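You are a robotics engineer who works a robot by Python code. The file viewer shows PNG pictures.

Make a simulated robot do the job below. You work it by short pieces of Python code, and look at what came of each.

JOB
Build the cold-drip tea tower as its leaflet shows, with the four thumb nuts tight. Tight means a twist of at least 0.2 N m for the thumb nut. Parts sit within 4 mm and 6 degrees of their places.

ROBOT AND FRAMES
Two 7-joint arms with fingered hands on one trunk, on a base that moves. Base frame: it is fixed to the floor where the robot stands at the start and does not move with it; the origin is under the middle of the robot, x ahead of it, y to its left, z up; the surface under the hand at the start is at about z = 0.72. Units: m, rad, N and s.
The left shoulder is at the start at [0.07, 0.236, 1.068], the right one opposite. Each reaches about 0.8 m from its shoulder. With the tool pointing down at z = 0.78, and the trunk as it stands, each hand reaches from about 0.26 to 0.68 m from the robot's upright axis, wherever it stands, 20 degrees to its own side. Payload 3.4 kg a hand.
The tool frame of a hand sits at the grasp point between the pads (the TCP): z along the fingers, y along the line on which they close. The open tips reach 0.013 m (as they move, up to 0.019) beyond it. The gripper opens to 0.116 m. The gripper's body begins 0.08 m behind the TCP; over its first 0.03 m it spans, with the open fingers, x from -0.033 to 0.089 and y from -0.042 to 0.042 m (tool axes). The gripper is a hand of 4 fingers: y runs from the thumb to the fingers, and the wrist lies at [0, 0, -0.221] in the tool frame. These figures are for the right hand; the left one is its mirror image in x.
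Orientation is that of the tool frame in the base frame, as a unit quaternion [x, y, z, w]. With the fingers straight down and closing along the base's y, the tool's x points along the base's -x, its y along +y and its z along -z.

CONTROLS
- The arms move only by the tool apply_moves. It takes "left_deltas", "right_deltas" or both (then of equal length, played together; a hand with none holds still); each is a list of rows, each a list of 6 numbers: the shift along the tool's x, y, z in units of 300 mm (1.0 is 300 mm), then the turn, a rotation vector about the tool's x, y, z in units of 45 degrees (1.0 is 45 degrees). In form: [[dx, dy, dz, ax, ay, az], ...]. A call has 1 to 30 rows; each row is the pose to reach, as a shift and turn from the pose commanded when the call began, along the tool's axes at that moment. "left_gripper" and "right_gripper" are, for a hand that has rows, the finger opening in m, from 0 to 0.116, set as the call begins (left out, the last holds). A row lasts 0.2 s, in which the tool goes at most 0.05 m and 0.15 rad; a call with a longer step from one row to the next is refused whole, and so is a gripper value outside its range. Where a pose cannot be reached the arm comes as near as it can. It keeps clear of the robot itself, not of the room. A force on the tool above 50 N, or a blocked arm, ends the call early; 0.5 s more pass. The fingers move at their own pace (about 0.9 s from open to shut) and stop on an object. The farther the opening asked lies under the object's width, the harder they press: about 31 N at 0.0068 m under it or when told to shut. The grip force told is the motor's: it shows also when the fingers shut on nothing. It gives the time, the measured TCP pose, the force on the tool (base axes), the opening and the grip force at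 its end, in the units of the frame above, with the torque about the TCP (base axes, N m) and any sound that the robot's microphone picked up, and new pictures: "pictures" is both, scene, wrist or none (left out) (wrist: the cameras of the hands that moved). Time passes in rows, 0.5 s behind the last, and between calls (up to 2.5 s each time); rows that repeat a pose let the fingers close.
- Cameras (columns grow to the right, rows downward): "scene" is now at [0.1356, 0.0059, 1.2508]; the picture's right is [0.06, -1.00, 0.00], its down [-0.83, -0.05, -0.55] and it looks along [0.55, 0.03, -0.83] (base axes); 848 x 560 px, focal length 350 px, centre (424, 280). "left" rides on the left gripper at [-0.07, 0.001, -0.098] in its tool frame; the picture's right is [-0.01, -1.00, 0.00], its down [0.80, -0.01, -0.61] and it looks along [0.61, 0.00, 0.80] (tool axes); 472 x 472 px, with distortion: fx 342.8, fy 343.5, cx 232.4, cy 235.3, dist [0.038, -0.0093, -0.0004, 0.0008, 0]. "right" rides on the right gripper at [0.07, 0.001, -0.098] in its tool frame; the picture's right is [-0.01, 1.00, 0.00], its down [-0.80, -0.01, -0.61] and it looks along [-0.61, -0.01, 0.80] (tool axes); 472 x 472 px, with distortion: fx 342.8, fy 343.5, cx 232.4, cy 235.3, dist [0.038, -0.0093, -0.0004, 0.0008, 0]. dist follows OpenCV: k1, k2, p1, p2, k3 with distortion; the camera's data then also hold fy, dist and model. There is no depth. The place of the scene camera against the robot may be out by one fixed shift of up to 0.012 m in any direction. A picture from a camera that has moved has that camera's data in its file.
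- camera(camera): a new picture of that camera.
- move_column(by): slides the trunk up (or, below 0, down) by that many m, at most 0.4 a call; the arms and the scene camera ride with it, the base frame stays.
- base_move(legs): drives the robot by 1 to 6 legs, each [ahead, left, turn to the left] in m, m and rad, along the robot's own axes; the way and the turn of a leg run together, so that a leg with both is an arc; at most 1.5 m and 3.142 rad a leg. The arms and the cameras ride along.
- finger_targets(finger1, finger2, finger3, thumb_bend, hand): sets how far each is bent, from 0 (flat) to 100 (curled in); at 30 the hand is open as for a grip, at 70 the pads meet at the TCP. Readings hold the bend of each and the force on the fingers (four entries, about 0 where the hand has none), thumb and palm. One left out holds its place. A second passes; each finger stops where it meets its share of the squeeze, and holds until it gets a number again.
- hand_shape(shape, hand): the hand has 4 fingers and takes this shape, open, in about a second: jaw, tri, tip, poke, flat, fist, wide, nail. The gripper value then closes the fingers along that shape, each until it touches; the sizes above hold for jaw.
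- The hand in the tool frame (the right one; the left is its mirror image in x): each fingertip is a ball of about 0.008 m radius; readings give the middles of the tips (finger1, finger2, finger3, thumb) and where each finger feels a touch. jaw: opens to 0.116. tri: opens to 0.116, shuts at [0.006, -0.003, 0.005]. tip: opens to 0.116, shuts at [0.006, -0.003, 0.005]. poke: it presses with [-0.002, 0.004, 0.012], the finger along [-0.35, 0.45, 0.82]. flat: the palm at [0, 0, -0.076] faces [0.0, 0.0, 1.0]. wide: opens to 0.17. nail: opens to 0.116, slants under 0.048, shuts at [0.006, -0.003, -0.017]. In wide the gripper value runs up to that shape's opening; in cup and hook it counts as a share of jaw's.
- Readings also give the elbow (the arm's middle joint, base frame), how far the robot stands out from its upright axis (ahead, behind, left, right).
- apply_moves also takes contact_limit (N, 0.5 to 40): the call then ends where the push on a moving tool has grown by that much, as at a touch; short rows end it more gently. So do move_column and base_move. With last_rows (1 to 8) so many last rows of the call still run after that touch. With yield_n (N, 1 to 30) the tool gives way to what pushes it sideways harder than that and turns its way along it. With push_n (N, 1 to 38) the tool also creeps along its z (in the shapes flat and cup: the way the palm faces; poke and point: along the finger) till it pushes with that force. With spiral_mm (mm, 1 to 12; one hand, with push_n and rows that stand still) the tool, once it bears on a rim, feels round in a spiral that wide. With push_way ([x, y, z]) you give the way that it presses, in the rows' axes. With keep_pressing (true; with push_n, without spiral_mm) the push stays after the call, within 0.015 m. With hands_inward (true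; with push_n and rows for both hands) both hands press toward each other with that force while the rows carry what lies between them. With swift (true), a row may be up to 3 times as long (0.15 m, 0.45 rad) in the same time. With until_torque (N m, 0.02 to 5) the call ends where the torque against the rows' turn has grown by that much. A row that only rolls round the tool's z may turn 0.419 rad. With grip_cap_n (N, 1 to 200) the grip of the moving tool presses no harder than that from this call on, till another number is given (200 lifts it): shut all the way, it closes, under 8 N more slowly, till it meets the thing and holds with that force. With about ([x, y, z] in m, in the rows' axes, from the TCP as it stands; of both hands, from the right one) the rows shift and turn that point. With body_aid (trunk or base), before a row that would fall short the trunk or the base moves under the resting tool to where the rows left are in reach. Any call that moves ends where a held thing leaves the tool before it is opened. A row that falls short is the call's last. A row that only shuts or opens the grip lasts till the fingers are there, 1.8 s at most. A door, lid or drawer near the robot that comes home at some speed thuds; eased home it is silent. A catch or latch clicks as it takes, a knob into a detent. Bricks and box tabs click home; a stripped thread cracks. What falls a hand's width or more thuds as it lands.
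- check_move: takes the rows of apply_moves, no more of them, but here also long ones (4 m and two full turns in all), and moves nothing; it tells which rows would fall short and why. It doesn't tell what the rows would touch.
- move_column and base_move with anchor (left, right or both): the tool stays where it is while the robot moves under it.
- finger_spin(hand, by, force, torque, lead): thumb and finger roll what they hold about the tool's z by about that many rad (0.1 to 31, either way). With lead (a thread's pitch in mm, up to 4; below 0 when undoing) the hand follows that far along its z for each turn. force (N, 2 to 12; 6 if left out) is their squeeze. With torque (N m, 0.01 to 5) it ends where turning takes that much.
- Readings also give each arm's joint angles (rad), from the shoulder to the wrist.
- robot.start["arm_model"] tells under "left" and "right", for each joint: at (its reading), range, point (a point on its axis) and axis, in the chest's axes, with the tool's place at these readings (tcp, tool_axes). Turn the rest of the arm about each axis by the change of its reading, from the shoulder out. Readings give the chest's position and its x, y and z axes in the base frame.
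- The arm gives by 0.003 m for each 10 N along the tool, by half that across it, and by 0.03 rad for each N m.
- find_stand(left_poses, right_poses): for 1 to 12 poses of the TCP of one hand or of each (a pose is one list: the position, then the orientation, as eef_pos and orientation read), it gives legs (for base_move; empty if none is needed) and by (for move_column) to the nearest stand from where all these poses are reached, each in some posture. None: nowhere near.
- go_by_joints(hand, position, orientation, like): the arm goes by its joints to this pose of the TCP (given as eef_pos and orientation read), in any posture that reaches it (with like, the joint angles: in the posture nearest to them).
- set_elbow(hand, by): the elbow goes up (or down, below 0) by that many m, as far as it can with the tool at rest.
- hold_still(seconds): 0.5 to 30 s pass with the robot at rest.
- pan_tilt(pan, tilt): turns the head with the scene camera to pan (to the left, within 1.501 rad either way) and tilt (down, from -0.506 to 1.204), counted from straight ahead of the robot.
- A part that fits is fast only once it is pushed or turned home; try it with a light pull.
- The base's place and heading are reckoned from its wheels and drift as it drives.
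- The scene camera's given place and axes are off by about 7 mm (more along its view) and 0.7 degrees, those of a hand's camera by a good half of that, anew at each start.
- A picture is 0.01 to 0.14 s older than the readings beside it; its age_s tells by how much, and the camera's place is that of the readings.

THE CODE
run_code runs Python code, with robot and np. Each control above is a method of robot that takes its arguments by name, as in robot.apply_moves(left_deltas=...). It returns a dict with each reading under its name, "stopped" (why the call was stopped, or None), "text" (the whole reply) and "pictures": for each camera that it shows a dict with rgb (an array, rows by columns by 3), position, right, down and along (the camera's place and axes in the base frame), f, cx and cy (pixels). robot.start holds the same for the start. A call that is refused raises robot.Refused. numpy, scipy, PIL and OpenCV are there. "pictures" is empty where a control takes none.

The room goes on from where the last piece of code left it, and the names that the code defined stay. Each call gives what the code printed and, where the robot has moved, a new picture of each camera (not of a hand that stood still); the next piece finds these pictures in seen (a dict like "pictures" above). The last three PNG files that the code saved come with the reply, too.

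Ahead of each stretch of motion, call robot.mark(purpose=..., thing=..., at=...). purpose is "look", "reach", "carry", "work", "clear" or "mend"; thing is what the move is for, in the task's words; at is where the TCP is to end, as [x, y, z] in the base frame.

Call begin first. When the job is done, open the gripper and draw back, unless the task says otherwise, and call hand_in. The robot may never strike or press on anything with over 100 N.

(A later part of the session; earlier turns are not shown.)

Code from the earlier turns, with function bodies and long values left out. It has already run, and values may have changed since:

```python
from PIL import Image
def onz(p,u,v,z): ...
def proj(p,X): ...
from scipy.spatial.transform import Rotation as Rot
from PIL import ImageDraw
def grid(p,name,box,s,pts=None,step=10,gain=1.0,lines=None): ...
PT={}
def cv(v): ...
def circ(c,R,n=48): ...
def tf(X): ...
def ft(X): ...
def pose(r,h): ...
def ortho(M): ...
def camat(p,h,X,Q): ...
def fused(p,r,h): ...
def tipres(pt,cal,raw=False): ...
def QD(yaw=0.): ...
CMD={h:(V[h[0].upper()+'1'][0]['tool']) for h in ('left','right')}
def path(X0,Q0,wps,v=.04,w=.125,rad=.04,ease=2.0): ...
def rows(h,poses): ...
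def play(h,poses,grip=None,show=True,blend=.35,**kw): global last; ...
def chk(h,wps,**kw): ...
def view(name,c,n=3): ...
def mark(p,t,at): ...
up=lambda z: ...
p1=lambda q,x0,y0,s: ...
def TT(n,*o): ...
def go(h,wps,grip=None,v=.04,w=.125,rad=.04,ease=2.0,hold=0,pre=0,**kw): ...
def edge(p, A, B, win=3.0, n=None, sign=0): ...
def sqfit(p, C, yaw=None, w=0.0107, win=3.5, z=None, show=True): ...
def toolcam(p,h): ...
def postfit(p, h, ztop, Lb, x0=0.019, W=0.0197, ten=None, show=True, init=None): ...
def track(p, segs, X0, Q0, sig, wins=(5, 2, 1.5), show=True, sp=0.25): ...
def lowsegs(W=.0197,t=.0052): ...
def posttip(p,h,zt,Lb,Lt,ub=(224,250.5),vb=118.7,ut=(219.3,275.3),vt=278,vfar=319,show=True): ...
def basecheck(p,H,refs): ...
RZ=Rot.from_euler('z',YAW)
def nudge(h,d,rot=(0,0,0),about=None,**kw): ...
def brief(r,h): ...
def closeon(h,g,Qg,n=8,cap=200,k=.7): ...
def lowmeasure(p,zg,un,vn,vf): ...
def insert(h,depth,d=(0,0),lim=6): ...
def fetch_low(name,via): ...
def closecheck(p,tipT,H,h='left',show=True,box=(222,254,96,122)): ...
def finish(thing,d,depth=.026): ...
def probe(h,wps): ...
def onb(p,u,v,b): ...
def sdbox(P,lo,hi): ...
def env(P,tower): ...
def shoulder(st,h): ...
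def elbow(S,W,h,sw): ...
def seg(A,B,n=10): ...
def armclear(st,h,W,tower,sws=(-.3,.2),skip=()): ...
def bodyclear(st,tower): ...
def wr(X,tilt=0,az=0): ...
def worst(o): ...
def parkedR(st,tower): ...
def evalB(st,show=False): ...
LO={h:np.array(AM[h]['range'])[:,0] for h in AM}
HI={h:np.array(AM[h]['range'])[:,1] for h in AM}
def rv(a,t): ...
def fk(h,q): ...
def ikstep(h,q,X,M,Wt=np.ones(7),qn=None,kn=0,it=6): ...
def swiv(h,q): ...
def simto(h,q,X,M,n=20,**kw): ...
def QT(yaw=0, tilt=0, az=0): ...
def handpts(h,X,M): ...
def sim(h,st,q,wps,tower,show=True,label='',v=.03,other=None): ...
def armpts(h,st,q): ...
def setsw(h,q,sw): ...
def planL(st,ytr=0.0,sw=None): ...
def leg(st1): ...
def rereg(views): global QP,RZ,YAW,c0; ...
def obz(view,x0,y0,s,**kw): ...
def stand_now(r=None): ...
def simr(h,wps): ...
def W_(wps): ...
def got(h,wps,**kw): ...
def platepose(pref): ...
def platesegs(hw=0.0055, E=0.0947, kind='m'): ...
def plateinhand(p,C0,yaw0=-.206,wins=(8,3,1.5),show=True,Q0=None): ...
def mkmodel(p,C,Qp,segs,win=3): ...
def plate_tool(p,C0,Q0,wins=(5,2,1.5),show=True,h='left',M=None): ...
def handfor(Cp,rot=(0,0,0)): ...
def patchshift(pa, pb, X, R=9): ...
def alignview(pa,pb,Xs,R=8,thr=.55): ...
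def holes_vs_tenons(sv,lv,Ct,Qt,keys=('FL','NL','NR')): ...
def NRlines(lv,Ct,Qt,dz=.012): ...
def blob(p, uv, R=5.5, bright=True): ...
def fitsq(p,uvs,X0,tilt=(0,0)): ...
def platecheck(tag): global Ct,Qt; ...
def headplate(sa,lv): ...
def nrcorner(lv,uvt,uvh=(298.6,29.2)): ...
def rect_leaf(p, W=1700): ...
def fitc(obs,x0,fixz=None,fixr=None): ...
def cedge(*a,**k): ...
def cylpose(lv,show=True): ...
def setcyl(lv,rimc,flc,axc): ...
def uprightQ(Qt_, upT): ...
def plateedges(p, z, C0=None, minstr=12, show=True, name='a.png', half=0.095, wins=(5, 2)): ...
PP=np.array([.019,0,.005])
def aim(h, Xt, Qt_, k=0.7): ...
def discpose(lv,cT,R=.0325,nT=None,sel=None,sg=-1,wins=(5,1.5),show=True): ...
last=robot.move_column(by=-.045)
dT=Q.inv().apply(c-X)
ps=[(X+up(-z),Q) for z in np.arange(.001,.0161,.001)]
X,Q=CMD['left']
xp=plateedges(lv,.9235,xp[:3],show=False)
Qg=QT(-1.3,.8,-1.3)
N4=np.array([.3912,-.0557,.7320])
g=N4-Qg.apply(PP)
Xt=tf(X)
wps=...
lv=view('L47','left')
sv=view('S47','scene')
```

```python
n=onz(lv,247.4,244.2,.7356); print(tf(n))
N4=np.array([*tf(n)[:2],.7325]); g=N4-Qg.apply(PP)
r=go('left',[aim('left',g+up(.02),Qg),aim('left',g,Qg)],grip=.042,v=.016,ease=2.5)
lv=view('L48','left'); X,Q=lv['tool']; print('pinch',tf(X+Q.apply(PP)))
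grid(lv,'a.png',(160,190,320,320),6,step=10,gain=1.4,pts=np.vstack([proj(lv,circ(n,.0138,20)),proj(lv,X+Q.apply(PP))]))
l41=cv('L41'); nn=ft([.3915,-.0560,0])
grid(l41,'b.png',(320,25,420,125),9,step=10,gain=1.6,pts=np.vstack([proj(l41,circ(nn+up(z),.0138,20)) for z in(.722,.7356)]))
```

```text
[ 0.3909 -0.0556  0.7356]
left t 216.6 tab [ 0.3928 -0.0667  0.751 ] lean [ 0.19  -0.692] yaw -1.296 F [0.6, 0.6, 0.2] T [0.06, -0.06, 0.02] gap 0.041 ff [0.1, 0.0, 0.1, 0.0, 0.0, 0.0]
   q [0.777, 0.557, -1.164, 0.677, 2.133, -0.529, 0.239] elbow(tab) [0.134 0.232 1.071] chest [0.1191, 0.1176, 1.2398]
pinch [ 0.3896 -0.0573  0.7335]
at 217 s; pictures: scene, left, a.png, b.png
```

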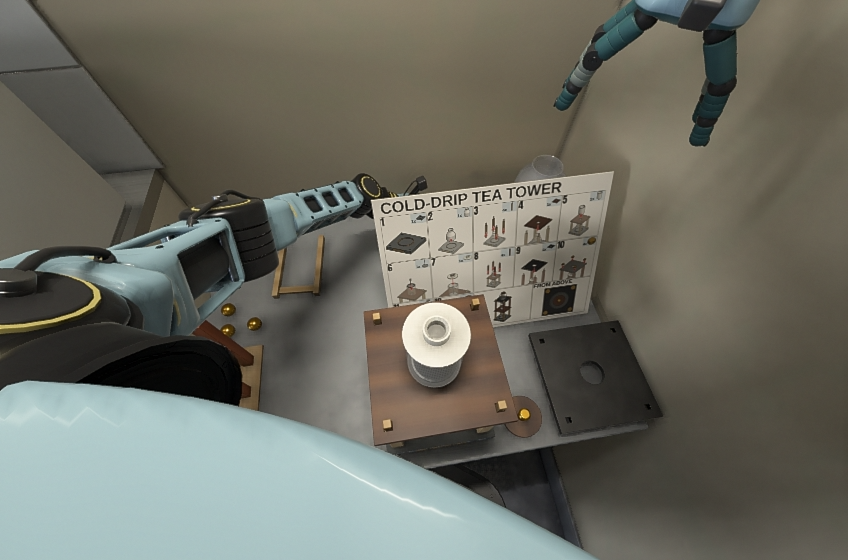

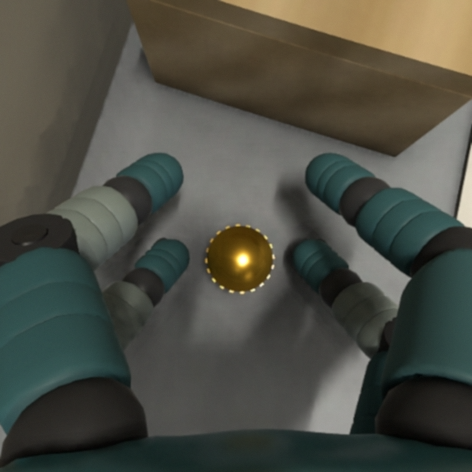

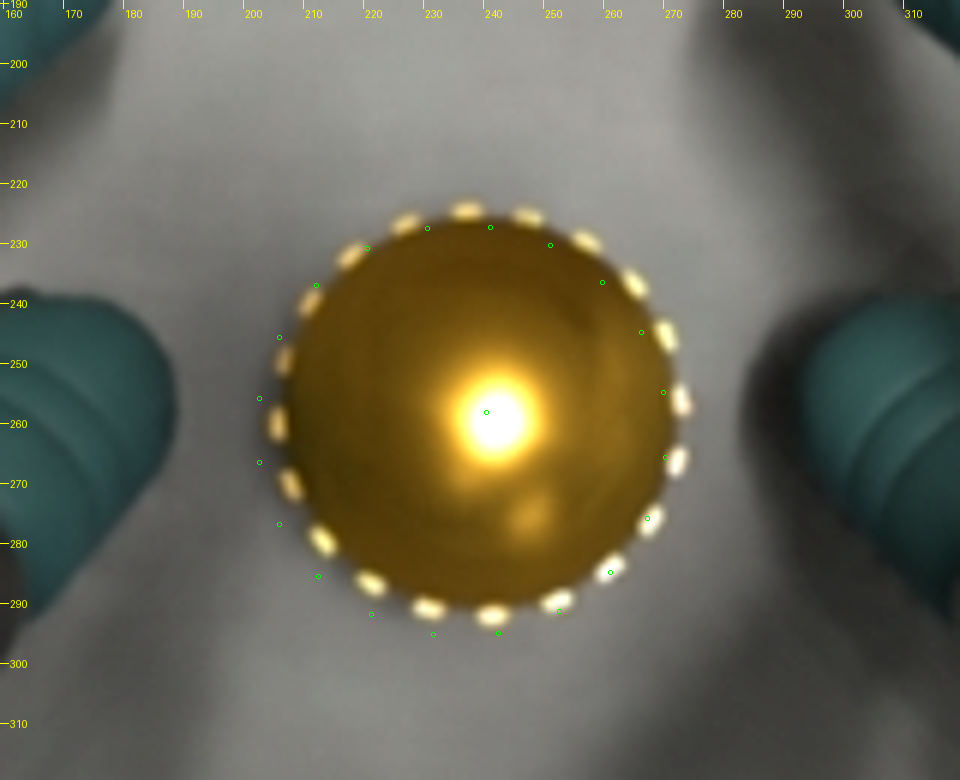

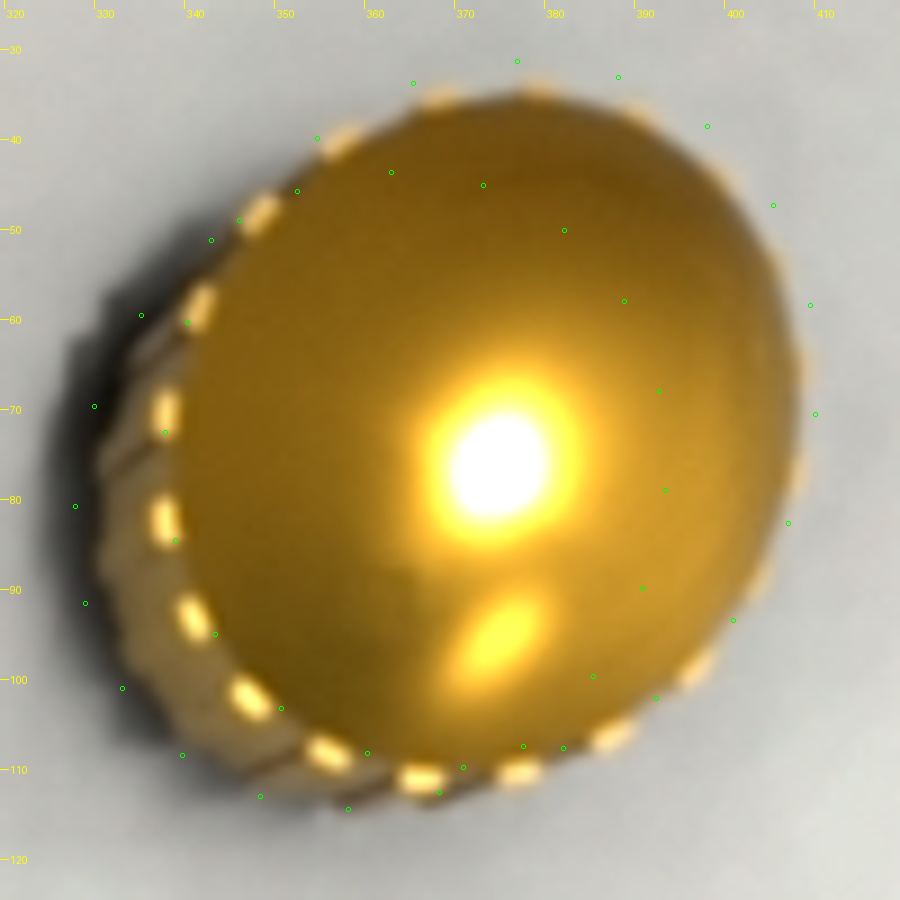

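```python
X,Q=lv['tool']; n=onz(lv,239.5,258.3,.7345); N4=np.array([*tf(n)[:2],.7312]); g=N4-Qg.apply(PP); print(N4)
r=closeon('left',ft(g),RZ*Qg,n=9,cap=25,k=1)
print(r['left_grip_force'],r['left_fingertips'])
lv=view('L49','left'); X,Q=lv['tool']; print('pinch',tf(X+Q.apply(PP)))
grid(lv,'a.png',(160,190,320,320),6,step=10,gain=1.4)
```

```text
[ 0.3901 -0.057   0.7312]
left t 218.9 tab [ 0.3941 -0.0664  0.746 ] lean [ 0.193 -0.692] yaw -1.298 F [-0.6, -0.5, -0.3] T [-0.03, -0.02, -0.01] gap 0.0053 ff [0.0, 21.3, 21.3, 0.1, 0.1, 0.0]
   q [0.775, 0.536, -1.15, 0.641, 2.142, -0.538, 0.211] elbow(tab) [0.131 0.226 1.071] chest [0.1192, 0.1176, 1.2398]
   | left_touch: [-, [0.0178, 0.0166, 0.0038], [0.0188, -0.0111, 0.0042], -]
24.9 [[-0.0189, 0.0071, 0.0033], [0.0196, 0.02, 0.0039], [0.019, -0.0155, 0.0039], [-0.0181, -0.0035, 0.0029]]
pinch [ 0.3909 -0.057   0.7292]
at 219 s; pictures: scene, left, a.png
```

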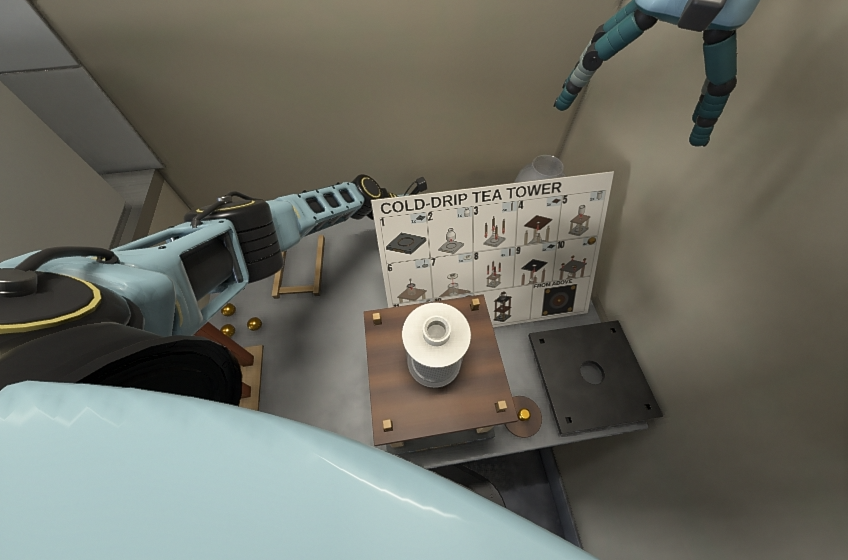

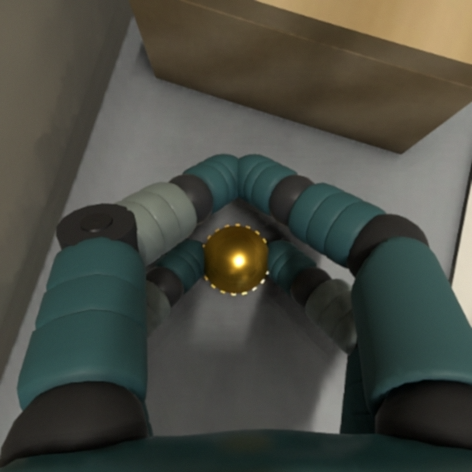

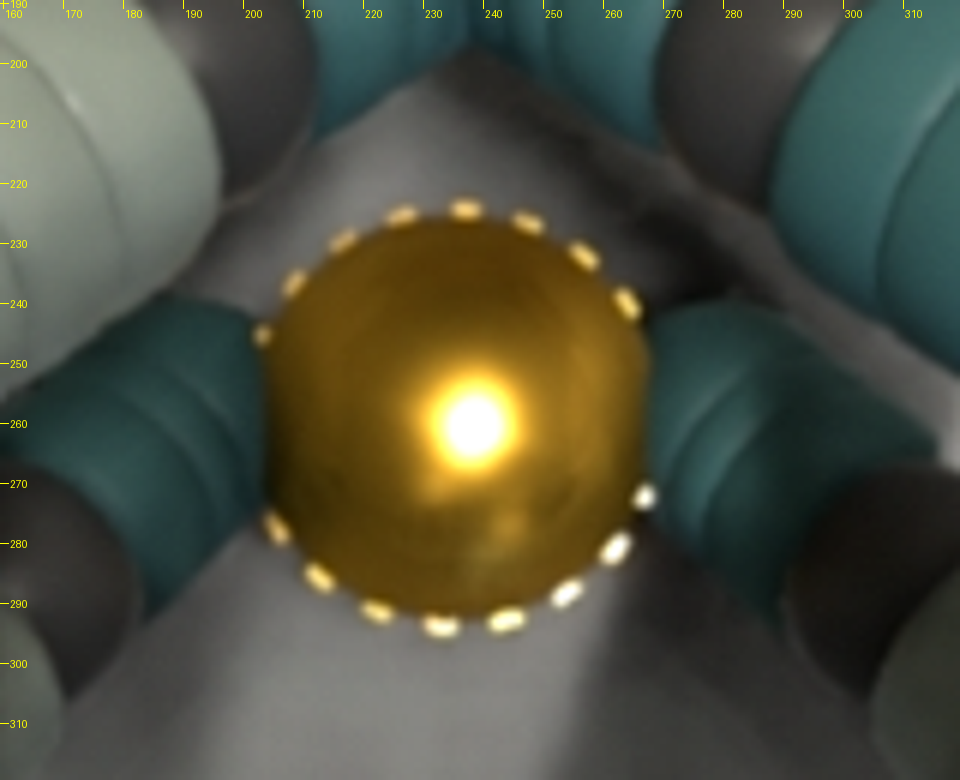

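```python
Qp=QT(-2.6,.8,-2.6); N4=np.array([.18,.215,.7296]); p=N4-Qp.apply(PP); X=tf(CMD['left'][0])
wps=[(X+up(.05)+[0,.005,0],Qg),([.385,.10,.83],QT(-1.6,.8,-1.6)),([.29,.19,.82],QT(-2.2,.8,-2.2)),(p+up(.035),Qp),(p+up(.008),Qp)]
simr('left',wps)
mark('carry','fourth thumb nut',ft(p))
r=got('left',wps,v=.03,w=.12,rad=.05,ease=2.5)
X,Q=CMD['left']
r=play('left',[(X+up(-z),Q) for z in np.arange(.0015,.0125,.0015)],blend=0,contact_limit=2.5)
X,Q=pose(r,'left'); print(tf(X+Q.apply(PP)))
```

```text
sim err 0.000 jl 0.54 sw 0.36 E [0.11 0.39 1.12] q [ 0.43  1.15 -1.17  1.17  2.16 -1.31 -0.82] {'wallF': 0.045, 'micro': 0.047, 'leaflet': 0.032}
left t 223.4 tab [0.1707 0.2114 0.7538] lean [-0.617 -0.372] yaw -2.603 F [0.1, -0.1, -0.5] T [-0.05, 0.02, -0.01] gap 0.0053 ff [0.0, 21.3, 21.3, 0.0, 0.0, 0.1]
   q [0.463, 1.159, -1.208, 1.18, 2.178, -1.295, -0.831] elbow(tab) [0.11  0.39  1.126] chest [0.1207, 0.1173, 1.2409]
   | left_touch: [-, [0.0184, 0.0153, 0.004], [0.0187, -0.0095, 0.0025], -]
left t 225.6 tab [0.1732 0.2109 0.7453] lean [-0.615 -0.372] yaw -2.600 F [-0.1, 0.7, 0.7] T [0.03, 0.02, 0.0] gap 0.0053 ff [0.0, 21.8, 21.8, 0.0, 0.0, 0.0]
   q [0.464, 1.126, -1.204, 1.127, 2.171, -1.304, -0.848] elbow(tab) [0.113 0.385 1.116] chest [0.1202, 0.1174, 1.2409]
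   | left_touch: [-, [0.0173, 0.016, 0.0038], [0.0194, -0.0112, 0.0039], -]
   | stopped in row 8 (left hand): the force on the tool changed by as much as was asked; the commanded pose now lies on the row's line, as far along as the tool got
[0.1814 0.2159 0.7282]
at 226 s; pictures: scene, left
```

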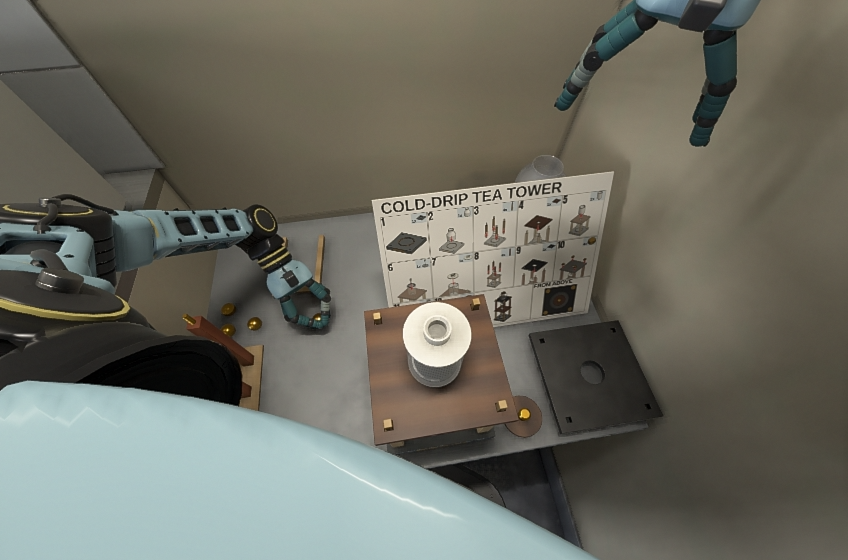

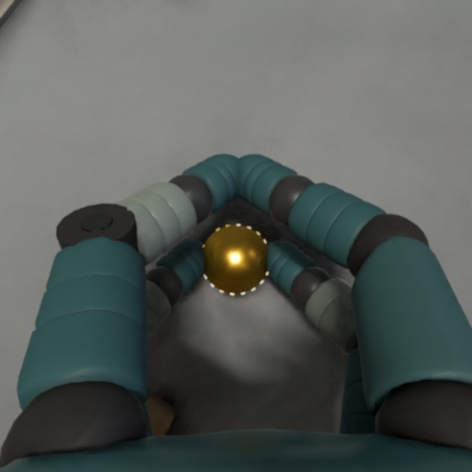

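```python
import io,contextlib,time
def simq(h,st,q,wps,tower,other=None,v=.04):
    R2=Rot.from_euler('z',st[2]).as_matrix(); o=np.array([st[0]+.003,st[1],st[3]]); off=np.array([.0037,0,0])
    x,m,_,_=fk(h,q); ps=path(R2@(x+off)+o,Rot.from_matrix(R2@m),wps,v=v,w=.15,ease=0); out={'err':0,'jl':9}
    for X,Q in ps:
        q,e1,e2,pts=ikstep(h,q,R2.T@(X-o)-off,R2.T@Q.as_matrix(),it=3); out['err']=max(out['err'],e1,e2*.1); out['jl']=min(out['jl'],np.minimum(q-LO[h],HI[h]-q).min())
        S,E,W=pts[[1,3,5]]@R2.T+o; hp,hr=handpts(h,X,Q.as_matrix())
        P=np.vstack([seg(S,E),seg(E,W),hp]); R_=np.concatenate([np.full(10,.07),[.07,.065,.055,.05,.045,.045,.045,.045,.045,.045],hr])
        for k,d in env(P,tower).items(): out[k]=min(out.get(k,9),(d-R_).min())
        loc=(P[16:]-o)@R2; out['chest']=min(out.get('chest',9),(sdbox(loc,[-.1,-.16,-.15],[.125,.16,.3])-R_[16:]).min())
        if other is not None: out['arm']=min(out.get('arm',9),(np.linalg.norm(P[:,None]-other[None],axis=2)-R_[:,None]-.06).min())
    return q,out
def fmt(o): return 'err %.3f jl %.2f '%(o['err'],o['jl'])+' '.join('%s %.3f'%(k,v) for k,v in o.items() if k not in('err','jl') and v<.045)
def merge(os_): return {k:(max if k=='err' else min)(o[k] for o in os_) for k in os_[0]}
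QPt=QT(np.pi); PPo=np.array([-.019,0,.005])
qL0=np.array([.6,1.0,-1.2,2.0,1.2,-1.2,-.5]); qR0=np.array(last['right_joint angles'])
def settle(h,st,q,X,Q):
    R2=Rot.from_euler('z',st[2]).as_matrix(); o=np.array([st[0]+.003,st[1],st[3]])
    for i in range(6): q,_,_,_=ikstep(h,q,R2.T@(np.array(X)-o),R2.T@Q.as_matrix())
    return q
def posts_sim(st):
    q=settle('left',st,np.array(last['left_joint angles']),[.1,.3,1.05],QPt); outs=[]
    for a,(ta,tb) in zip((.117,.055,-.0065,-.069),((.075,-.075),(.075,.075),(-.075,-.075),(-.075,.075))):
        g=np.array([a,.353,.905])+PPo; t=np.array([ta,tb,1.098])+PPo
        q,o=simq('left',st,q,[(g+up(.1),QPt),(g,QPt),(g+up(.04),QPt),([t[0],.19,1.13],QPt),(t+up(.03),QPt),(t,QPt),(t+up(.07),QPt)],{'h':.94,'c':1.047,'u':False}); outs.append(o)
    return merge(outs),q
t0=time.time()
for st_ in [(-.36,.05,0),(-.36,.10,-.1),(-.38,.15,-.2),(-.40,.10,0),(-.40,.15,-.1),(-.42,.2,-.2),(-.36,.2,-.3),(-.36,0,.1)]:
    for cz in(1.30,1.36):
        o,q=posts_sim((*st_,cz)); print(st_,cz,fmt(o),{k:round(float(v),3) for k,v in bodyclear((*st_,cz),{'h':1.14}).items() if v<.04})
print(time.time()-t0)
```

```text
(-0.36, 0.05, 0) 1.3 err 0.034 jl 0.00 chest 0.044 {}
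(-0.36, 0.05, 0) 1.36 err 0.020 jl 0.00 chest 0.044 {}
(-0.36, 0.1, -0.1) 1.3 err 0.042 jl 0.00 micro 0.042 chest 0.031 {}
(-0.36, 0.1, -0.1) 1.36 err 0.032 jl 0.00 chest 0.033 {}
(-0.38, 0.15, -0.2) 1.3 err 0.040 jl 0.00 micro 0.026 chest 0.039 {}
(-0.38, 0.15, -0.2) 1.36 err 0.016 jl 0.00 micro 0.039 {}
(-0.4, 0.1, 0) 1.3 err 0.100 jl 0.02  {}
(-0.4, 0.1, 0) 1.36 err 0.100 jl 0.04  {}
(-0.4, 0.15, -0.1) 1.3 err 0.146 jl 0.01 micro 0.032 {}
(-0.4, 0.15, -0.1) 1.36 err 0.148 jl 0.03  {}
(-0.42, 0.2, -0.2) 1.3 err 0.127 jl 0.01 micro 0.018 {}
(-0.42, 0.2, -0.2) 1.36 err 0.132 jl 0.08 micro 0.032 {}
(-0.36, 0.2, -0.3) 1.3 err 0.060 jl 0.01 micro 0.026 chest 0.014 {'legs': 0.017}
(-0.36, 0.2, -0.3) 1.36 err 0.030 jl 0.01 micro 0.036 chest 0.031 {'legs': 0.017}
(-0.36, 0, 0.1) 1.3 err 0.015 jl 0.00 chest 0.036 {}
(-0.36, 0, 0.1) 1.36 err 0.015 jl 0.00 chest 0.036 {}
15.297194004058838
at 226 s; pictures: none, as the robot has not moved
```

```python
print(LO['left'],HI['left'],LO['right'],HI['right'])
x,m,pts,_=fk('left',np.zeros(7)); print(pts.round(3))
def posts_dbg(st,yaw=np.pi):
    Qq=QT(yaw); off=-Qq.apply(PP)
    q=settle('left',st,np.array(last['left_joint angles']),[.1,.3,1.05],Qq)
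    for a,(ta,tb) in zip((.117,.055,-.0065,-.069),((.075,-.075),(.075,.075),(-.075,-.075),(-.075,.075))):
        g=np.array([a,.353,.905])+off; t=np.array([ta,tb,1.098])+off
        for nm,w in(('pick',[(g+up(.1),Qq),(g,Qq)]),('put',[(g+up(.04),Qq),([t[0],.19,1.13],Qq),(t+up(.03),Qq),(t,Qq)])):
            q,o=simq('left',st,q,w,{'h':.94,'c':1.047,'u':False}); print(nm,fmt(o),q.round(2),'sw %.2f'%swiv('left',q))
posts_dbg((-.36,.05,0,1.36))
```

```text
[-1.1519 -0.4014 -2.5656  0.0349 -2.8623 -2.0071 -3.002 ] [2.9671 2.5656 2.5656 2.5133 2.8623 2.0071 3.002 ] [-1.1519 -0.4014 -2.5656  0.0349 -2.8623 -2.0071 -3.002 ] [2.9671 2.5656 2.5656 2.5133 2.8623 2.0071 3.002 ]
[[ 0.067  0.168  0.   ]
 [ 0.067  0.235  0.   ]
 [ 0.067  0.235 -0.082]
 [ 0.096  0.235 -0.273]
 [ 0.068  0.235 -0.37 ]
 [ 0.068  0.236 -0.577]
 [ 0.069  0.236 -0.632]]
pick err 0.000 jl 0.59  [ 0.99  0.97 -1.52  1.55  1.24 -1.15 -0.93] sw 0.06
put err 0.000 jl 0.26  [ 1.37 -0.14 -1.47  1.27  1.35 -1.63 -0.17] sw -0.22
pick err 0.000 jl 0.37  [ 1.01  1.13 -1.64  1.81  1.17 -1.08 -0.78] sw 0.15
put err 0.000 jl 0.33  [ 1.37  0.41 -1.47  1.8   1.4  -1.63 -0.19] sw -0.16
pick err 0.000 jl 0.25  [ 0.99  1.28 -1.73  2.03  1.05 -1.03 -0.66] sw 0.21
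put err 0.012 jl 0.00 chest 0.044 [ 1.45 -0.13 -1.61  1.77  1.45 -1.57  0.34] sw -0.08
pick err 0.009 jl 0.01  [ 1.39  1.36 -2.3   2.21  0.9  -0.92 -0.47] sw 0.39
put err 0.020 jl 0.01 chest 0.044 [ 2.01  0.29 -2.01  2.31  1.71 -1.07  0.31] sw 0.50
at 226 s; pictures: none, as the robot has not moved
```

```python
def posts_sim(st,tls=(0,0,.3,.3),dbg=False):
    q=settle('left',st,np.array(last['left_joint angles']),[.1,.3,1.05],QPt); outs=[]
    for a,(ta,tb),tl in zip((.117,.055,-.0065,-.069),((.075,-.075),(.075,.075),(-.075,-.075),(-.075,.075)),tls):
        Qq=QT(np.pi,tl,np.pi); off=-Qq.apply(PP)
        g=np.array([a,.353,.905])+off; t=np.array([ta,tb,1.098])+off
        for nm,w in(('pick',[(g+up(.1),Qq),(g,Qq)]),('put',[(g+up(.04),Qq),([t[0],.19,1.13],Qq),(t+up(.03),Qq),(t,Qq),(t+up(.065),Qq)])):
            q,o=simq('left',st,q,w,{'h':.94,'c':1.047,'u':False},v=.06); outs.append(o)
            if dbg: print(nm,fmt(o),q.round(2),'sw %.2f'%swiv('left',q))
    return merge(outs),q
for st_ in [(-.34,.0,0),(-.36,.0,-.1),(-.34,.05,-.15),(-.36,.05,-.15),(-.34,.10,-.25),(-.36,.10,-.25),(-.34,.15,-.35),(-.36,.15,-.35),(-.37,.15,-.25),(-.33,.1,-.35),(-.35,.1,-.15)]:
    for cz in(1.31,1.37):
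        o,q=posts_sim((*st_,cz)); print(st_,cz,fmt(o),{k:round(float(v),3) for k,v in bodyclear((*st_,cz),{'h':1.14}).items() if v<.04})
```

```text
(-0.34, 0.0, 0) 1.31 err 0.000 jl 0.03  {}
(-0.34, 0.0, 0) 1.37 err 0.000 jl 0.06  {}
(-0.36, 0.0, -0.1) 1.31 err 0.000 jl 0.01  {}
(-0.36, 0.0, -0.1) 1.37 err 0.000 jl 0.04  {}
(-0.34, 0.05, -0.15) 1.31 err 0.029 jl 0.00 chest 0.040 {}
(-0.34, 0.05, -0.15) 1.37 err 0.023 jl 0.00 chest 0.040 {}
(-0.36, 0.05, -0.15) 1.31 err 0.010 jl 0.01  {}
(-0.36, 0.05, -0.15) 1.37 err 0.000 jl 0.02  {}
(-0.34, 0.1, -0.25) 1.31 err 0.048 jl 0.00 chest 0.026 {}
(-0.34, 0.1, -0.25) 1.37 err 0.016 jl 0.01 chest 0.026 {}
(-0.36, 0.1, -0.25) 1.31 err 0.020 jl 0.00  {}
(-0.36, 0.1, -0.25) 1.37 err 0.003 jl 0.01  {}
(-0.34, 0.15, -0.35) 1.31 err 0.047 jl 0.00 micro 0.035 chest 0.016 {}
(-0.34, 0.15, -0.35) 1.37 err 0.027 jl 0.00 chest 0.025 {}
(-0.36, 0.15, -0.35) 1.31 err 0.038 jl 0.00 micro 0.041 chest 0.036 {}
(-0.36, 0.15, -0.35) 1.37 err 0.008 jl 0.01 chest 0.043 {}
(-0.37, 0.15, -0.25) 1.31 err 0.000 jl 0.00 micro 0.024 {}
(-0.37, 0.15, -0.25) 1.37 err 0.000 jl 0.10 micro 0.037 {}
(-0.33, 0.1, -0.35) 1.31 err 0.086 jl 0.00 micro 0.040 chest 0.008 {}
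(-0.33, 0.1, -0.35) 1.37 err 0.044 jl 0.00 chest 0.008 {}
(-0.35, 0.1, -0.15) 1.31 err 0.006 jl 0.00 micro 0.039 {}
(-0.35, 0.1, -0.15) 1.37 err 0.000 jl 0.05  {}
at 226 s; pictures: none, as the robot has not moved
```

```python
def tp_sim(st,yaw=0,yaw2=None,dbg=False,q0=None):
    Qq=QT(yaw); off=-Qq.apply([.019,-.058,0]); Q2=QT(yaw if yaw2 is None else yaw2); off2=-Q2.apply([.019,-.058,0])
    g=np.array([-.016,-.3065,.747])+off; t=np.array([0,0,1.125])+off2
    q=np.array(last['right_joint angles']) if q0 is None else q0
    q,o=simq('right',st,q,[(g+up(.3),Qq)],{'h':.94,'u':False},v=.06); outs=[]
    for nm,w in(('pick',[(g,Qq)]),('lift',[(g+up(.05),Qq),(g+[0,.05,.43],Qq)]),('put',[(t+up(.05),Q2),(t,Q2)])):
        q,o=simq('right',st,q,w,{'h':1.137 if nm!='put' else 1.1,'u':False},v=.05); outs.append(o)
        if dbg: print(nm,fmt(o),q.round(2),'sw %.2f'%swiv('right',q))
    return merge(outs),q
for st_ in [(-.37,.15,-.25),(-.35,.1,-.15),(-.38,.15,-.15),(-.38,.18,-.2),(-.34,0,0)]:
    for cz in(1.25,1.31,1.37):
        for yw in(0,np.pi/2):
            o,q=tp_sim((*st_,cz),yw); print(st_,cz,round(yw,1),fmt(o))
```

```text
(-0.37, 0.15, -0.25) 1.25 0 err 0.000 jl 0.12 wallR -0.027
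(-0.37, 0.15, -0.25) 1.25 1.6 err 0.000 jl 0.06 wallR -0.038
(-0.37, 0.15, -0.25) 1.31 0 err 0.000 jl 0.25 wallR -0.024
(-0.37, 0.15, -0.25) 1.31 1.6 err 0.000 jl 0.21 wallR -0.038
(-0.37, 0.15, -0.25) 1.37 0 err 0.000 jl 0.40 wallR -0.021
(-0.37, 0.15, -0.25) 1.37 1.6 err 0.000 jl 0.09 wallR -0.038
(-0.35, 0.1, -0.15) 1.25 0 err 0.000 jl 0.11 wallR -0.080
(-0.35, 0.1, -0.15) 1.25 1.6 err 0.000 jl 0.05 wallR -0.086
(-0.35, 0.1, -0.15) 1.31 0 err 0.000 jl 0.25 wallR -0.077
(-0.35, 0.1, -0.15) 1.31 1.6 err 0.000 jl 0.10 wallR -0.086
(-0.35, 0.1, -0.15) 1.37 0 err 0.000 jl 0.34 wallR -0.072
(-0.35, 0.1, -0.15) 1.37 1.6 err 0.000 jl 0.05 wallR -0.086
(-0.38, 0.15, -0.15) 1.25 0 err 0.000 jl 0.09 wallR -0.029
(-0.38, 0.15, -0.15) 1.25 1.6 err 0.000 jl 0.03 wallR -0.036
(-0.38, 0.15, -0.15) 1.31 0 err 0.000 jl 0.24 wallR -0.026
(-0.38, 0.15, -0.15) 1.31 1.6 err 0.000 jl 0.20 wallR -0.036
(-0.38, 0.15, -0.15) 1.37 0 err 0.000 jl 0.39 wallR -0.024
(-0.38, 0.15, -0.15) 1.37 1.6 err 0.000 jl 0.14 wallR -0.036
(-0.38, 0.18, -0.2) 1.25 0 err 0.000 jl 0.10 wallR 0.001
(-0.38, 0.18, -0.2) 1.25 1.6 err 0.000 jl 0.03 wallR -0.007
(-0.38, 0.18, -0.2) 1.31 0 err 0.000 jl 0.24 wallR 0.003
(-0.38, 0.18, -0.2) 1.31 1.6 err 0.000 jl 0.09 wallR -0.008
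(-0.38, 0.18, -0.2) 1.37 0 err 0.001 jl 0.39 wallR 0.004
(-0.38, 0.18, -0.2) 1.37 1.6 err 0.203 jl 0.05 wallR -0.057
(-0.34, 0, 0) 1.25 0 err 0.000 jl 0.14 wallR -0.163
(-0.34, 0, 0) 1.25 1.6 err 0.030 jl 0.01 wallR -0.179
(-0.34, 0, 0) 1.31 0 err 0.000 jl 0.14 wallR -0.159
(-0.34, 0, 0) 1.31 1.6 err 0.034 jl 0.01 wallR -0.178
(-0.34, 0, 0) 1.37 0 err 0.000 jl 0.15 wallR -0.152
(-0.34, 0, 0) 1.37 1.6 err 0.039 jl 0.06 wallR -0.175
at 226 s; pictures: none, as the robot has not moved
```

```python
def setswiv(h,q,sw):
    x,m,_,_=fk(h,q)
    for i in range(40):
        s0=swiv(h,q)
        if abs(s0-sw)<.01: break
        _,_,pts,axs=fk(h,q); J=np.vstack([np.cross(axs,x-pts).T,axs.T*.3]); n=np.linalg.svd(J)[2][-1]
        ds=(swiv(h,q+n*.01)-s0)/.01; q=np.clip(q+n*np.clip((sw-s0)/ds,-.12,.12),LO[h],HI[h]); q,_,_,_=ikstep(h,q,x,m,it=2)
    return q
def tp_sim(st,yaw=0,sw=None,dbg=False,yaw2=None):
    Qq=QT(yaw); off=-Qq.apply([.019,-.058,0]); Q2=QT(yaw if yaw2 is None else yaw2); off2=-Q2.apply([.019,-.058,0])
    g=np.array([-.016,-.3065,.747])+off; t=np.array([0,0,1.125])+off2
    q=np.array(last['right_joint angles'])
    q,o=simq('right',st,q,[(g+up(.3),Qq)],{'h':.94,'u':False},v=.08); outs=[]
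    if sw is not None: q=setswiv('right',q,sw)
    for nm,w in(('pick',[(g,Qq)]),('lift',[(g+up(.05),Qq),(g+[0,.05,.43],Qq)]),('put',[(t+up(.05),Q2),(t,Q2)])):
        q,o=simq('right',st,q,w,{'h':1.137 if nm!='put' else 1.1,'u':False},v=.07); outs.append(o)
        if dbg: print(nm,fmt(o),q.round(2),'sw %.2f'%swiv('right',q))
    return merge(outs),q
for st_ in [(-.37,.15,-.25),(-.38,.18,-.25),(-.38,.21,-.3)]:
    for cz in(1.33,1.39):
        for sw in(-.6,None,.7,1.0):
            o,q=tp_sim((*st_,cz),0,sw); print(st_,cz,sw,fmt(o))
```

```text
(-0.37, 0.15, -0.25) 1.33 -0.6 err 0.000 jl 0.02 wallR -0.008
(-0.37, 0.15, -0.25) 1.33 None err 0.000 jl 0.30 wallR -0.022
(-0.37, 0.15, -0.25) 1.33 0.7 err 0.000 jl 0.01 wallR 0.001
(-0.37, 0.15, -0.25) 1.33 1.0 err 0.000 jl 0.01 wallR 0.001
(-0.37, 0.15, -0.25) 1.39 -0.6 err 0.059 jl 0.01 wallR 0.008
(-0.37, 0.15, -0.25) 1.39 None err 0.009 jl 0.43 wallR -0.020
(-0.37, 0.15, -0.25) 1.39 0.7 err 0.015 jl 0.01 wallR -0.003
(-0.37, 0.15, -0.25) 1.39 1.0 err 0.015 jl 0.01 wallR -0.003
(-0.38, 0.18, -0.25) 1.33 -0.6 err 0.000 jl 0.03 wallR 0.018
(-0.38, 0.18, -0.25) 1.33 None err 0.000 jl 0.30 wallR 0.007
(-0.38, 0.18, -0.25) 1.33 0.7 err 0.000 jl 0.01 wallR 0.031
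(-0.38, 0.18, -0.25) 1.33 1.0 err 0.000 jl 0.01 wallR 0.031
(-0.38, 0.18, -0.25) 1.39 -0.6 err 0.323 jl 0.23 tower -0.014
(-0.38, 0.18, -0.25) 1.39 None err 0.248 jl 0.00 wallR 0.017
(-0.38, 0.18, -0.25) 1.39 0.7 err 0.382 jl 0.01 wallR 0.040 tower -0.037
(-0.38, 0.18, -0.25) 1.39 1.0 err 0.382 jl 0.01 wallR 0.040 tower -0.037
(-0.38, 0.21, -0.3) 1.33 -0.6 err 0.002 jl 0.07 
(-0.38, 0.21, -0.3) 1.33 None err 0.001 jl 0.31 wallR 0.038
(-0.38, 0.21, -0.3) 1.33 0.7 err 0.002 jl 0.01 
(-0.38, 0.21, -0.3) 1.33 1.0 err 0.002 jl 0.01 
(-0.38, 0.21, -0.3) 1.39 -0.6 err 0.032 jl 0.04 
(-0.38, 0.21, -0.3) 1.39 None err 0.032 jl 0.51 wallR 0.040
(-0.38, 0.21, -0.3) 1.39 0.7 err 0.032 jl 0.02 
(-0.38, 0.21, -0.3) 1.39 1.0 err 0.032 jl 0.01
at 226 s; pictures: none, as the robot has not moved
```

```python
NUTS=[(.238,.405),(.19,.40),(.197,.347),(.181,.216)]; STUDS=[(.075,-.075),(.075,.075),(-.075,-.075),(-.075,.075)]
def nuts_sim(st,yaw=-2.2,sw=None,dbg=False):
    Qq=QT(yaw); q=settle('left',st,np.array(last['left_joint angles']),[.1,.3,1.0],Qq); outs=[]
    if sw is not None: q=setswiv('left',q,sw)
    for n_,s_ in zip(NUTS,STUDS):
        g=np.array([*n_,.736]); t=np.array([*s_,1.14])
        for nm,w in(('pick',[([.13,.25,1.0],Qq),(g+up(.06),Qq),(g,Qq)]),('put',[(g+up(.05),Qq),([.1,.2,1.17],Qq),(t+up(.035),Qq),(t,Qq),(t+up(.035),Qq),([.05,.2,1.17],Qq)])):
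            q,o=simq('left',st,q,w,{'h':1.126,'u':False},v=.07); outs.append(o)
            if dbg: print(nm,fmt(o),q.round(2),'sw %.2f'%swiv('left',q))
    return merge(outs),q
for st_ in [(-.38,.21,-.3),(-.385,.20,-.25),(-.38,.21,-.35),(-.39,.22,-.3),(-.375,.20,-.3)]:
    print(st_,{k:round(float(v),3) for k,v in bodyclear((*st_,1.25),{'h':1.14}).items() if v<.05})
    for cz in(1.37,1.41): print('  posts',cz,fmt(posts_sim((*st_,cz))[0]))
    print('  plate',fmt(tp_sim((*st_,1.31))[0]))
    print('  nuts',fmt(nuts_sim((*st_,1.24))[0]))
```

```text
(-0.38, 0.21, -0.3) {'legs': 0.027}
  posts 1.37 err 0.059 jl 0.01 micro 0.023
  posts 1.41 err 0.102 jl 0.02 micro 0.034
  plate err 0.000 jl 0.25 wallR 0.037
  nuts err 0.113 jl 0.00 counter 0.039 micro -0.056 tower 0.032
(-0.385, 0.2, -0.25) {'legs': 0.036}
  posts 1.37 err 0.093 jl 0.02 micro 0.024
  posts 1.41 err 0.107 jl 0.01 micro 0.036
  plate err 0.000 jl 0.25 wallR 0.026
  nuts err 0.111 jl 0.00 counter 0.039 micro -0.039 tower 0.032
(-0.38, 0.21, -0.35) {'legs': 0.028}
  posts 1.37 err 0.000 jl 0.09 micro 0.025
  posts 1.41 err 0.000 jl 0.06 micro 0.037
  plate err 0.000 jl 0.26 wallR 0.042
  nuts err 0.017 jl 0.08 counter 0.039 micro -0.062 tower 0.032
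(-0.39, 0.22, -0.3) {'legs': 0.03}
  posts 1.37 err 0.128 jl 0.00 micro 0.021
  posts 1.41 err 0.145 jl 0.01 micro 0.033
  plate err 0.001 jl 0.26 
  nuts err 0.147 jl 0.02 counter 0.039 micro -0.052 tower 0.032
(-0.375, 0.2, -0.3) {'legs': 0.029}
  posts 1.37 err 0.000 jl 0.05 micro 0.025
  posts 1.41 err 0.000 jl 0.02 micro 0.036
  plate err 0.000 jl 0.25 wallR 0.027
  nuts err 0.017 jl 0.04 counter 0.039 micro -0.056 tower 0.032
at 226 s; pictures: none, as the robot has not moved
```

```python
for st_,tls in [((-.38,.205,-.34,1.39),(-.15,0,.25,.3)),((-.38,.205,-.34,1.39),(0,0,0,0))]:
    print(st_,tls); posts_sim(st_,tls,dbg=True)
tp_sim((-.38,.205,-.34,1.32),dbg=True)
print(stand_now(), leg((-.38,.205,-.34)))
```

```text
(-0.38, 0.205, -0.34, 1.39) (-0.15, 0, 0.25, 0.3)
pick err 0.000 jl 0.46 micro 0.033 [ 1.02  1.09 -1.79  1.82  0.91 -0.94 -0.22] sw 0.22
put err 0.000 jl 0.14  [ 1.5  -0.25 -1.48  0.93  1.3  -1.61 -0.06] sw -0.13
pick err 0.000 jl 0.33 micro 0.038 [ 0.98  1.14 -1.77  1.93  1.   -1.   -0.24] sw 0.19
put err 0.000 jl 0.34  [ 1.46  0.35 -1.45  1.64  1.47 -1.66  0.04] sw -0.14
pick err 0.000 jl 0.31 micro 0.038 [ 0.92  1.14 -1.72  1.94  1.25 -1.09 -0.37] sw 0.17
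put err 0.000 jl 0.15  [ 1.42 -0.25 -1.41  1.15  1.61 -1.65  0.17] sw -0.24
pick err 0.000 jl 0.15  [ 0.86  1.18 -1.77  2.08  1.17 -1.07 -0.25] sw 0.16
put err 0.000 jl 0.18  [ 1.35  0.31 -1.38  1.88  1.69 -1.65  0.34] sw -0.24
(-0.38, 0.205, -0.34, 1.39) (0, 0, 0, 0)
pick err 0.000 jl 0.56 micro 0.034 [ 1.04  1.05 -1.75  1.71  1.17 -1.   -0.43] sw 0.21
put err 0.000 jl 0.09  [ 1.52 -0.3  -1.48  0.75  1.46 -1.61 -0.19] sw -0.11
pick err 0.000 jl 0.33 micro 0.039 [ 1.02  1.13 -1.83  1.93  1.01 -0.99 -0.23] sw 0.22
put err 0.000 jl 0.37  [ 1.49  0.36 -1.48  1.64  1.5  -1.64  0.05] sw -0.10
pick err 0.000 jl 0.14  [ 0.98  1.18 -1.9   2.11  0.83 -1.   -0.03] sw 0.20
put err 0.000 jl 0.05  [ 1.44 -0.28 -1.45  1.28  1.41 -1.68  0.31] sw -0.20
pick err 0.021 jl 0.06  [ 1.09  1.15 -2.18  2.25  0.63 -1.    0.24] sw 0.24
put err 0.004 jl 0.01  [ 1.59  0.25 -1.59  2.02  1.58 -1.55  0.54] sw 0.02
pick err 0.000 jl 0.60 wallR 0.039 [ 0.93  0.45 -1.69  0.64  1.52 -0.88 -1.67] sw 0.20
lift err 0.001 jl 0.29 wallR 0.037 [ 1.72  0.93 -1.54  1.67  1.68 -1.72 -1.15] sw -0.03
put err 0.000 jl 0.30  [ 1.66  0.33 -1.59  1.72  1.66 -1.57 -0.53] sw 0.06
(np.float64(-0.2731195647467982), np.float64(0.07852886064981185), np.float64(-0.6056542220659823), 1.2409) [-0.15319966169750593, 0.06410973883159536, 0.26565422206598227]
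at 226 s; pictures: none, as the robot has not moved
```

```python
l1=cv('L1')
for uv in[(150,395),(280,392),(100,330),(290,365),(130,270)]: print(uv,tf(onz(l1,*uv,0)).round(2))
print(last['stands out'])
X,Q=CMD['left']
mark('clear','fourth thumb nut',ft([.19,.19,.89]))
r=play('left',[(X+up(.0008),Q)]*3,grip=.046,blend=0,show=False)
lv=view('L50','left'); n=onz(lv,237,259,.7345); print(tf(n)); grid(lv,'a.png',(160,190,320,320),5,step=10,gain=1.4)
Xt=tf(X); Qn=QT(np.pi,-.1,np.pi); Qn=Rot.from_euler('z',-.266)*Qn
wps=[(Xt+up(.035)+[.008,.004,0],RZ.inv()*Q),([.19,.19,.89],Qn)]
simr('left',wps)
r=got('left',wps,grip=.036,v=.03,w=.12,ease=2)
```

```text
(150, 395) [-2.55  0.56 -0.  ]
(280, 392) [-2.37 -0.41  0.  ]
(100, 330) [-1.81  0.89  0.  ]
(290, 365) [-2.   -0.39  0.  ]
(130, 270) [-1.26  0.7   0.  ]
[0.566, 0.263, 0.565, 0.304]
[0.183  0.2148 0.7345]
sim err 0.000 jl 0.18 sw 0.27 E [0.08 0.46 1.25] q [ 0.6   1.68 -1.15  2.33  1.14 -1.08 -0.43] {'micro': 0.024}
left t 230.9 tab [0.1882 0.1895 0.8892] lean [ 0.096 -0.024] yaw 2.877 F [-0.4, -0.7, 0.3] T [0.04, -0.04, -0.01] gap 0.0366 ff [0.0, 0.0, 0.1, 0.0, 0.1, 0.0]
   q [0.574, 1.672, -1.115, 2.332, 1.141, -1.086, -0.431] elbow(tab) [0.083 0.454 1.249] chest [0.1183, 0.118, 1.2397]
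at 231 s; pictures: scene, left, a.png
```

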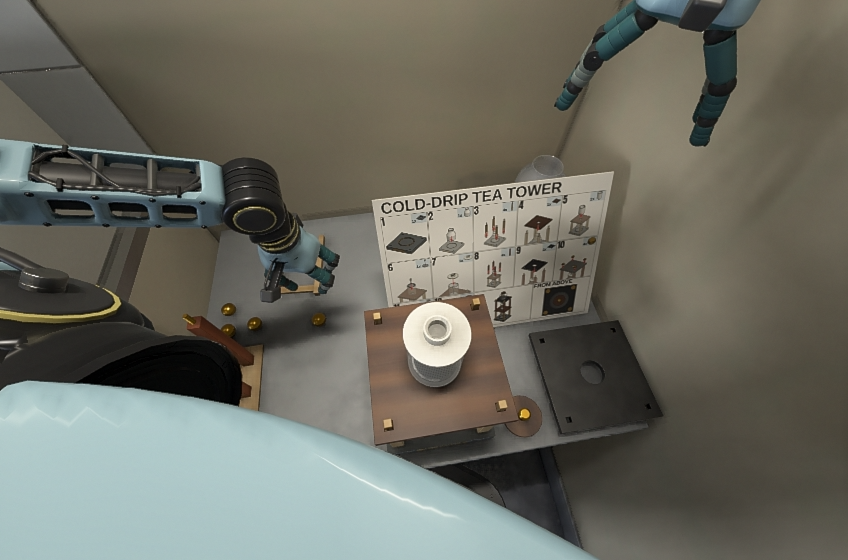

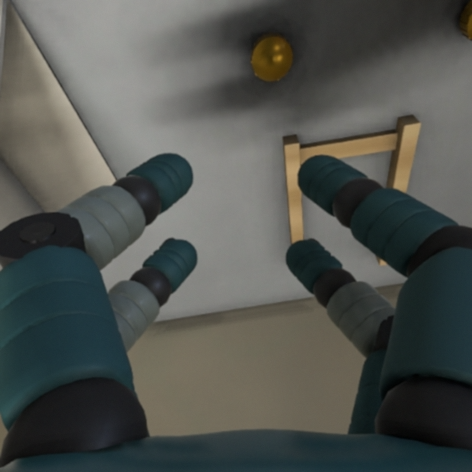

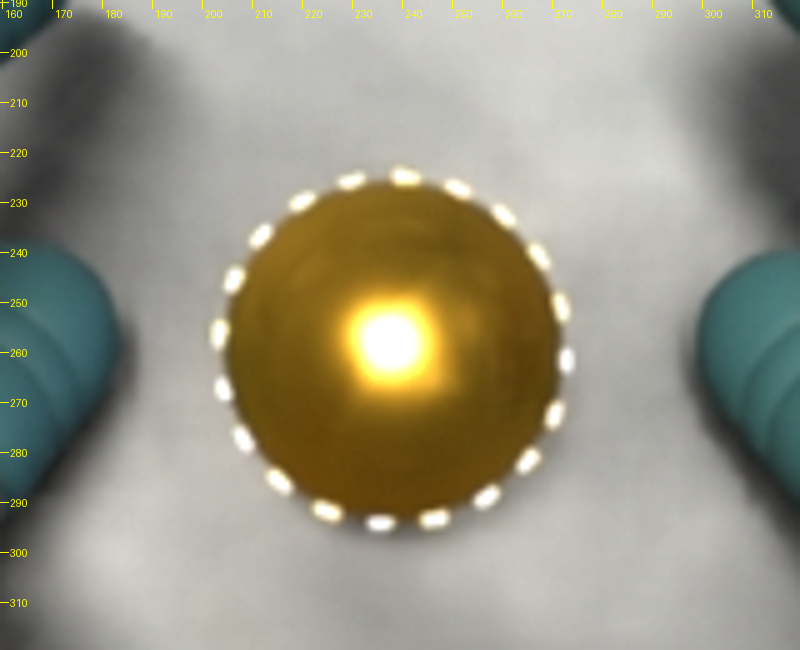

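```python
PT['n4']=ft([.183,.2148,.7345])
mark('reach','upper posts',ft([.098,.353,1.04]))
last=robot.move_column(by=.15); print(last['stopped'],stand_now())
lg=leg((-.38,.205,-.34)); print(lg)
last=robot.base_move(legs=[lg]); print(last['stopped'],stand_now()); brief(last,'left'); brief(last,'right')
for h in('left','right'): CMD[h]=pose(last,h)
```

```text
None (np.float64(-0.2737474166040851), np.float64(0.07945395634502471), np.float64(-0.6056542220659823), 1.3894)
[-0.15221651336162234, 0.06357048320624129, 0.26565422206598227]
None (np.float64(-0.3752063351128614), np.float64(0.20473702724859694), np.float64(-0.3418835641124347), 1.3885)
left t 235.3 tab [0.0422 0.4313 1.0375] lean [0.094 0.002] yaw 3.138 F [0.6, 0.2, 0.0] T [0.02, -0.03, 0.02] gap 0.0366 ff [0.0, 0.0, 0.0, 0.1, 0.0, 0.1]
   q [0.609, 1.672, -1.145, 2.332, 1.143, -1.089, -0.435] elbow(tab) [-0.129  0.659  1.398] chest [0.0357, 0.256, 1.3885]
right t 235.3 tab [0.1088 0.0218 1.3456] lean [-0.002  0.   ] yaw -0.342 F [-0.5, 0.1, -0.6] T [-0.03, 0.01, 0.03] gap 0.1159 ff [0.0, 0.0, 0.1, 0.0, 0.0, 0.0]
   q [1.881, 0.105, -1.44, 1.044, 1.763, -1.862, -0.583] elbow(tab) [-0.148 -0.129  1.48 ] chest [0.0357, 0.256, 1.3885]
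at 235 s; pictures: scene, right, left
```

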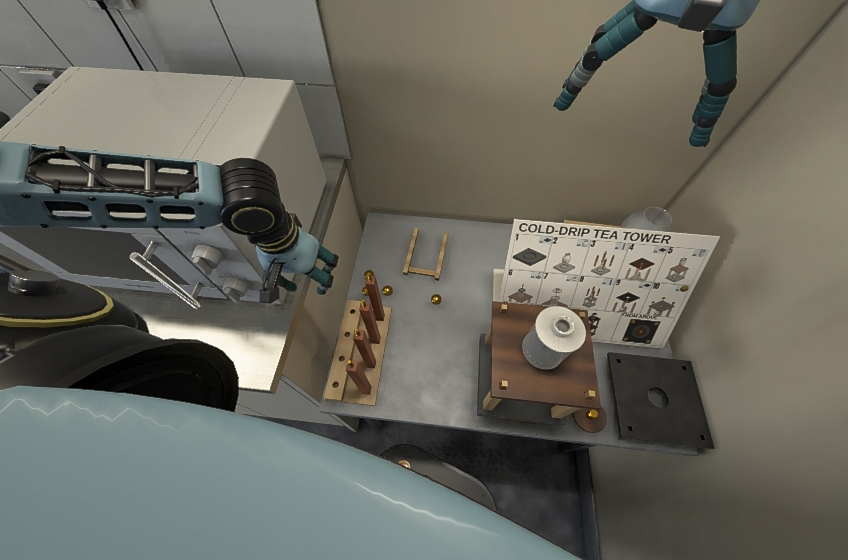

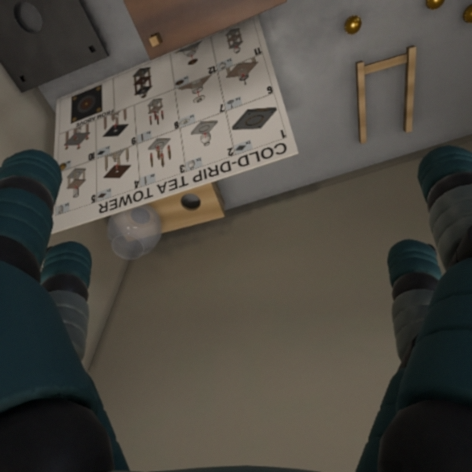

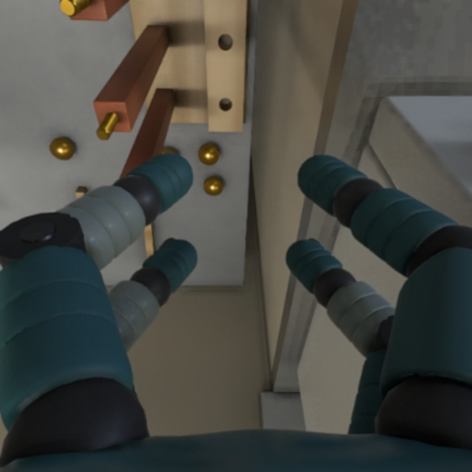

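```python
sv=view('S51','scene'); lv=view('L51','left'); rv=view('R51','right')
def sheet(items,name,h=10,s=16,cols=5,gain=1.5):
    W=2*h*s; M=Image.new('RGB',(W*cols,W*((len(items)+cols-1)//cols)))
    for i,(p,k) in enumerate(items):
        X=PT[k] if isinstance(k,str) else k
        u,v=proj(p,X)[0]; x0,y0=int(round(u))-h,int(round(v))-h
        grid(p,'/tmp/t.png',(x0,y0,x0+2*h,y0+2*h),s,step=4,gain=gain,pts=[(u,v)]); im=Image.open('/tmp/t.png'); ImageDraw.Draw(im).text((W-90,W-14),str(k)[:14],fill=(0,255,255))
        M.paste(im,((i%cols)*W,(i//cols)*W))
    M.save(name)
sheet([(sv,k) for k in('tFL','tFR','tNL','tNR','lk','lfTL','lfTR','u1','u2','u3','u4','n2')]+[(lv,k) for k in('u2','u3','n1')]+[(rv,k) for k in('tFL','tFR','lfTL','n2','rkFL')],'a.png')
```

```text
at 235 s; pictures: t.png, a.png
```

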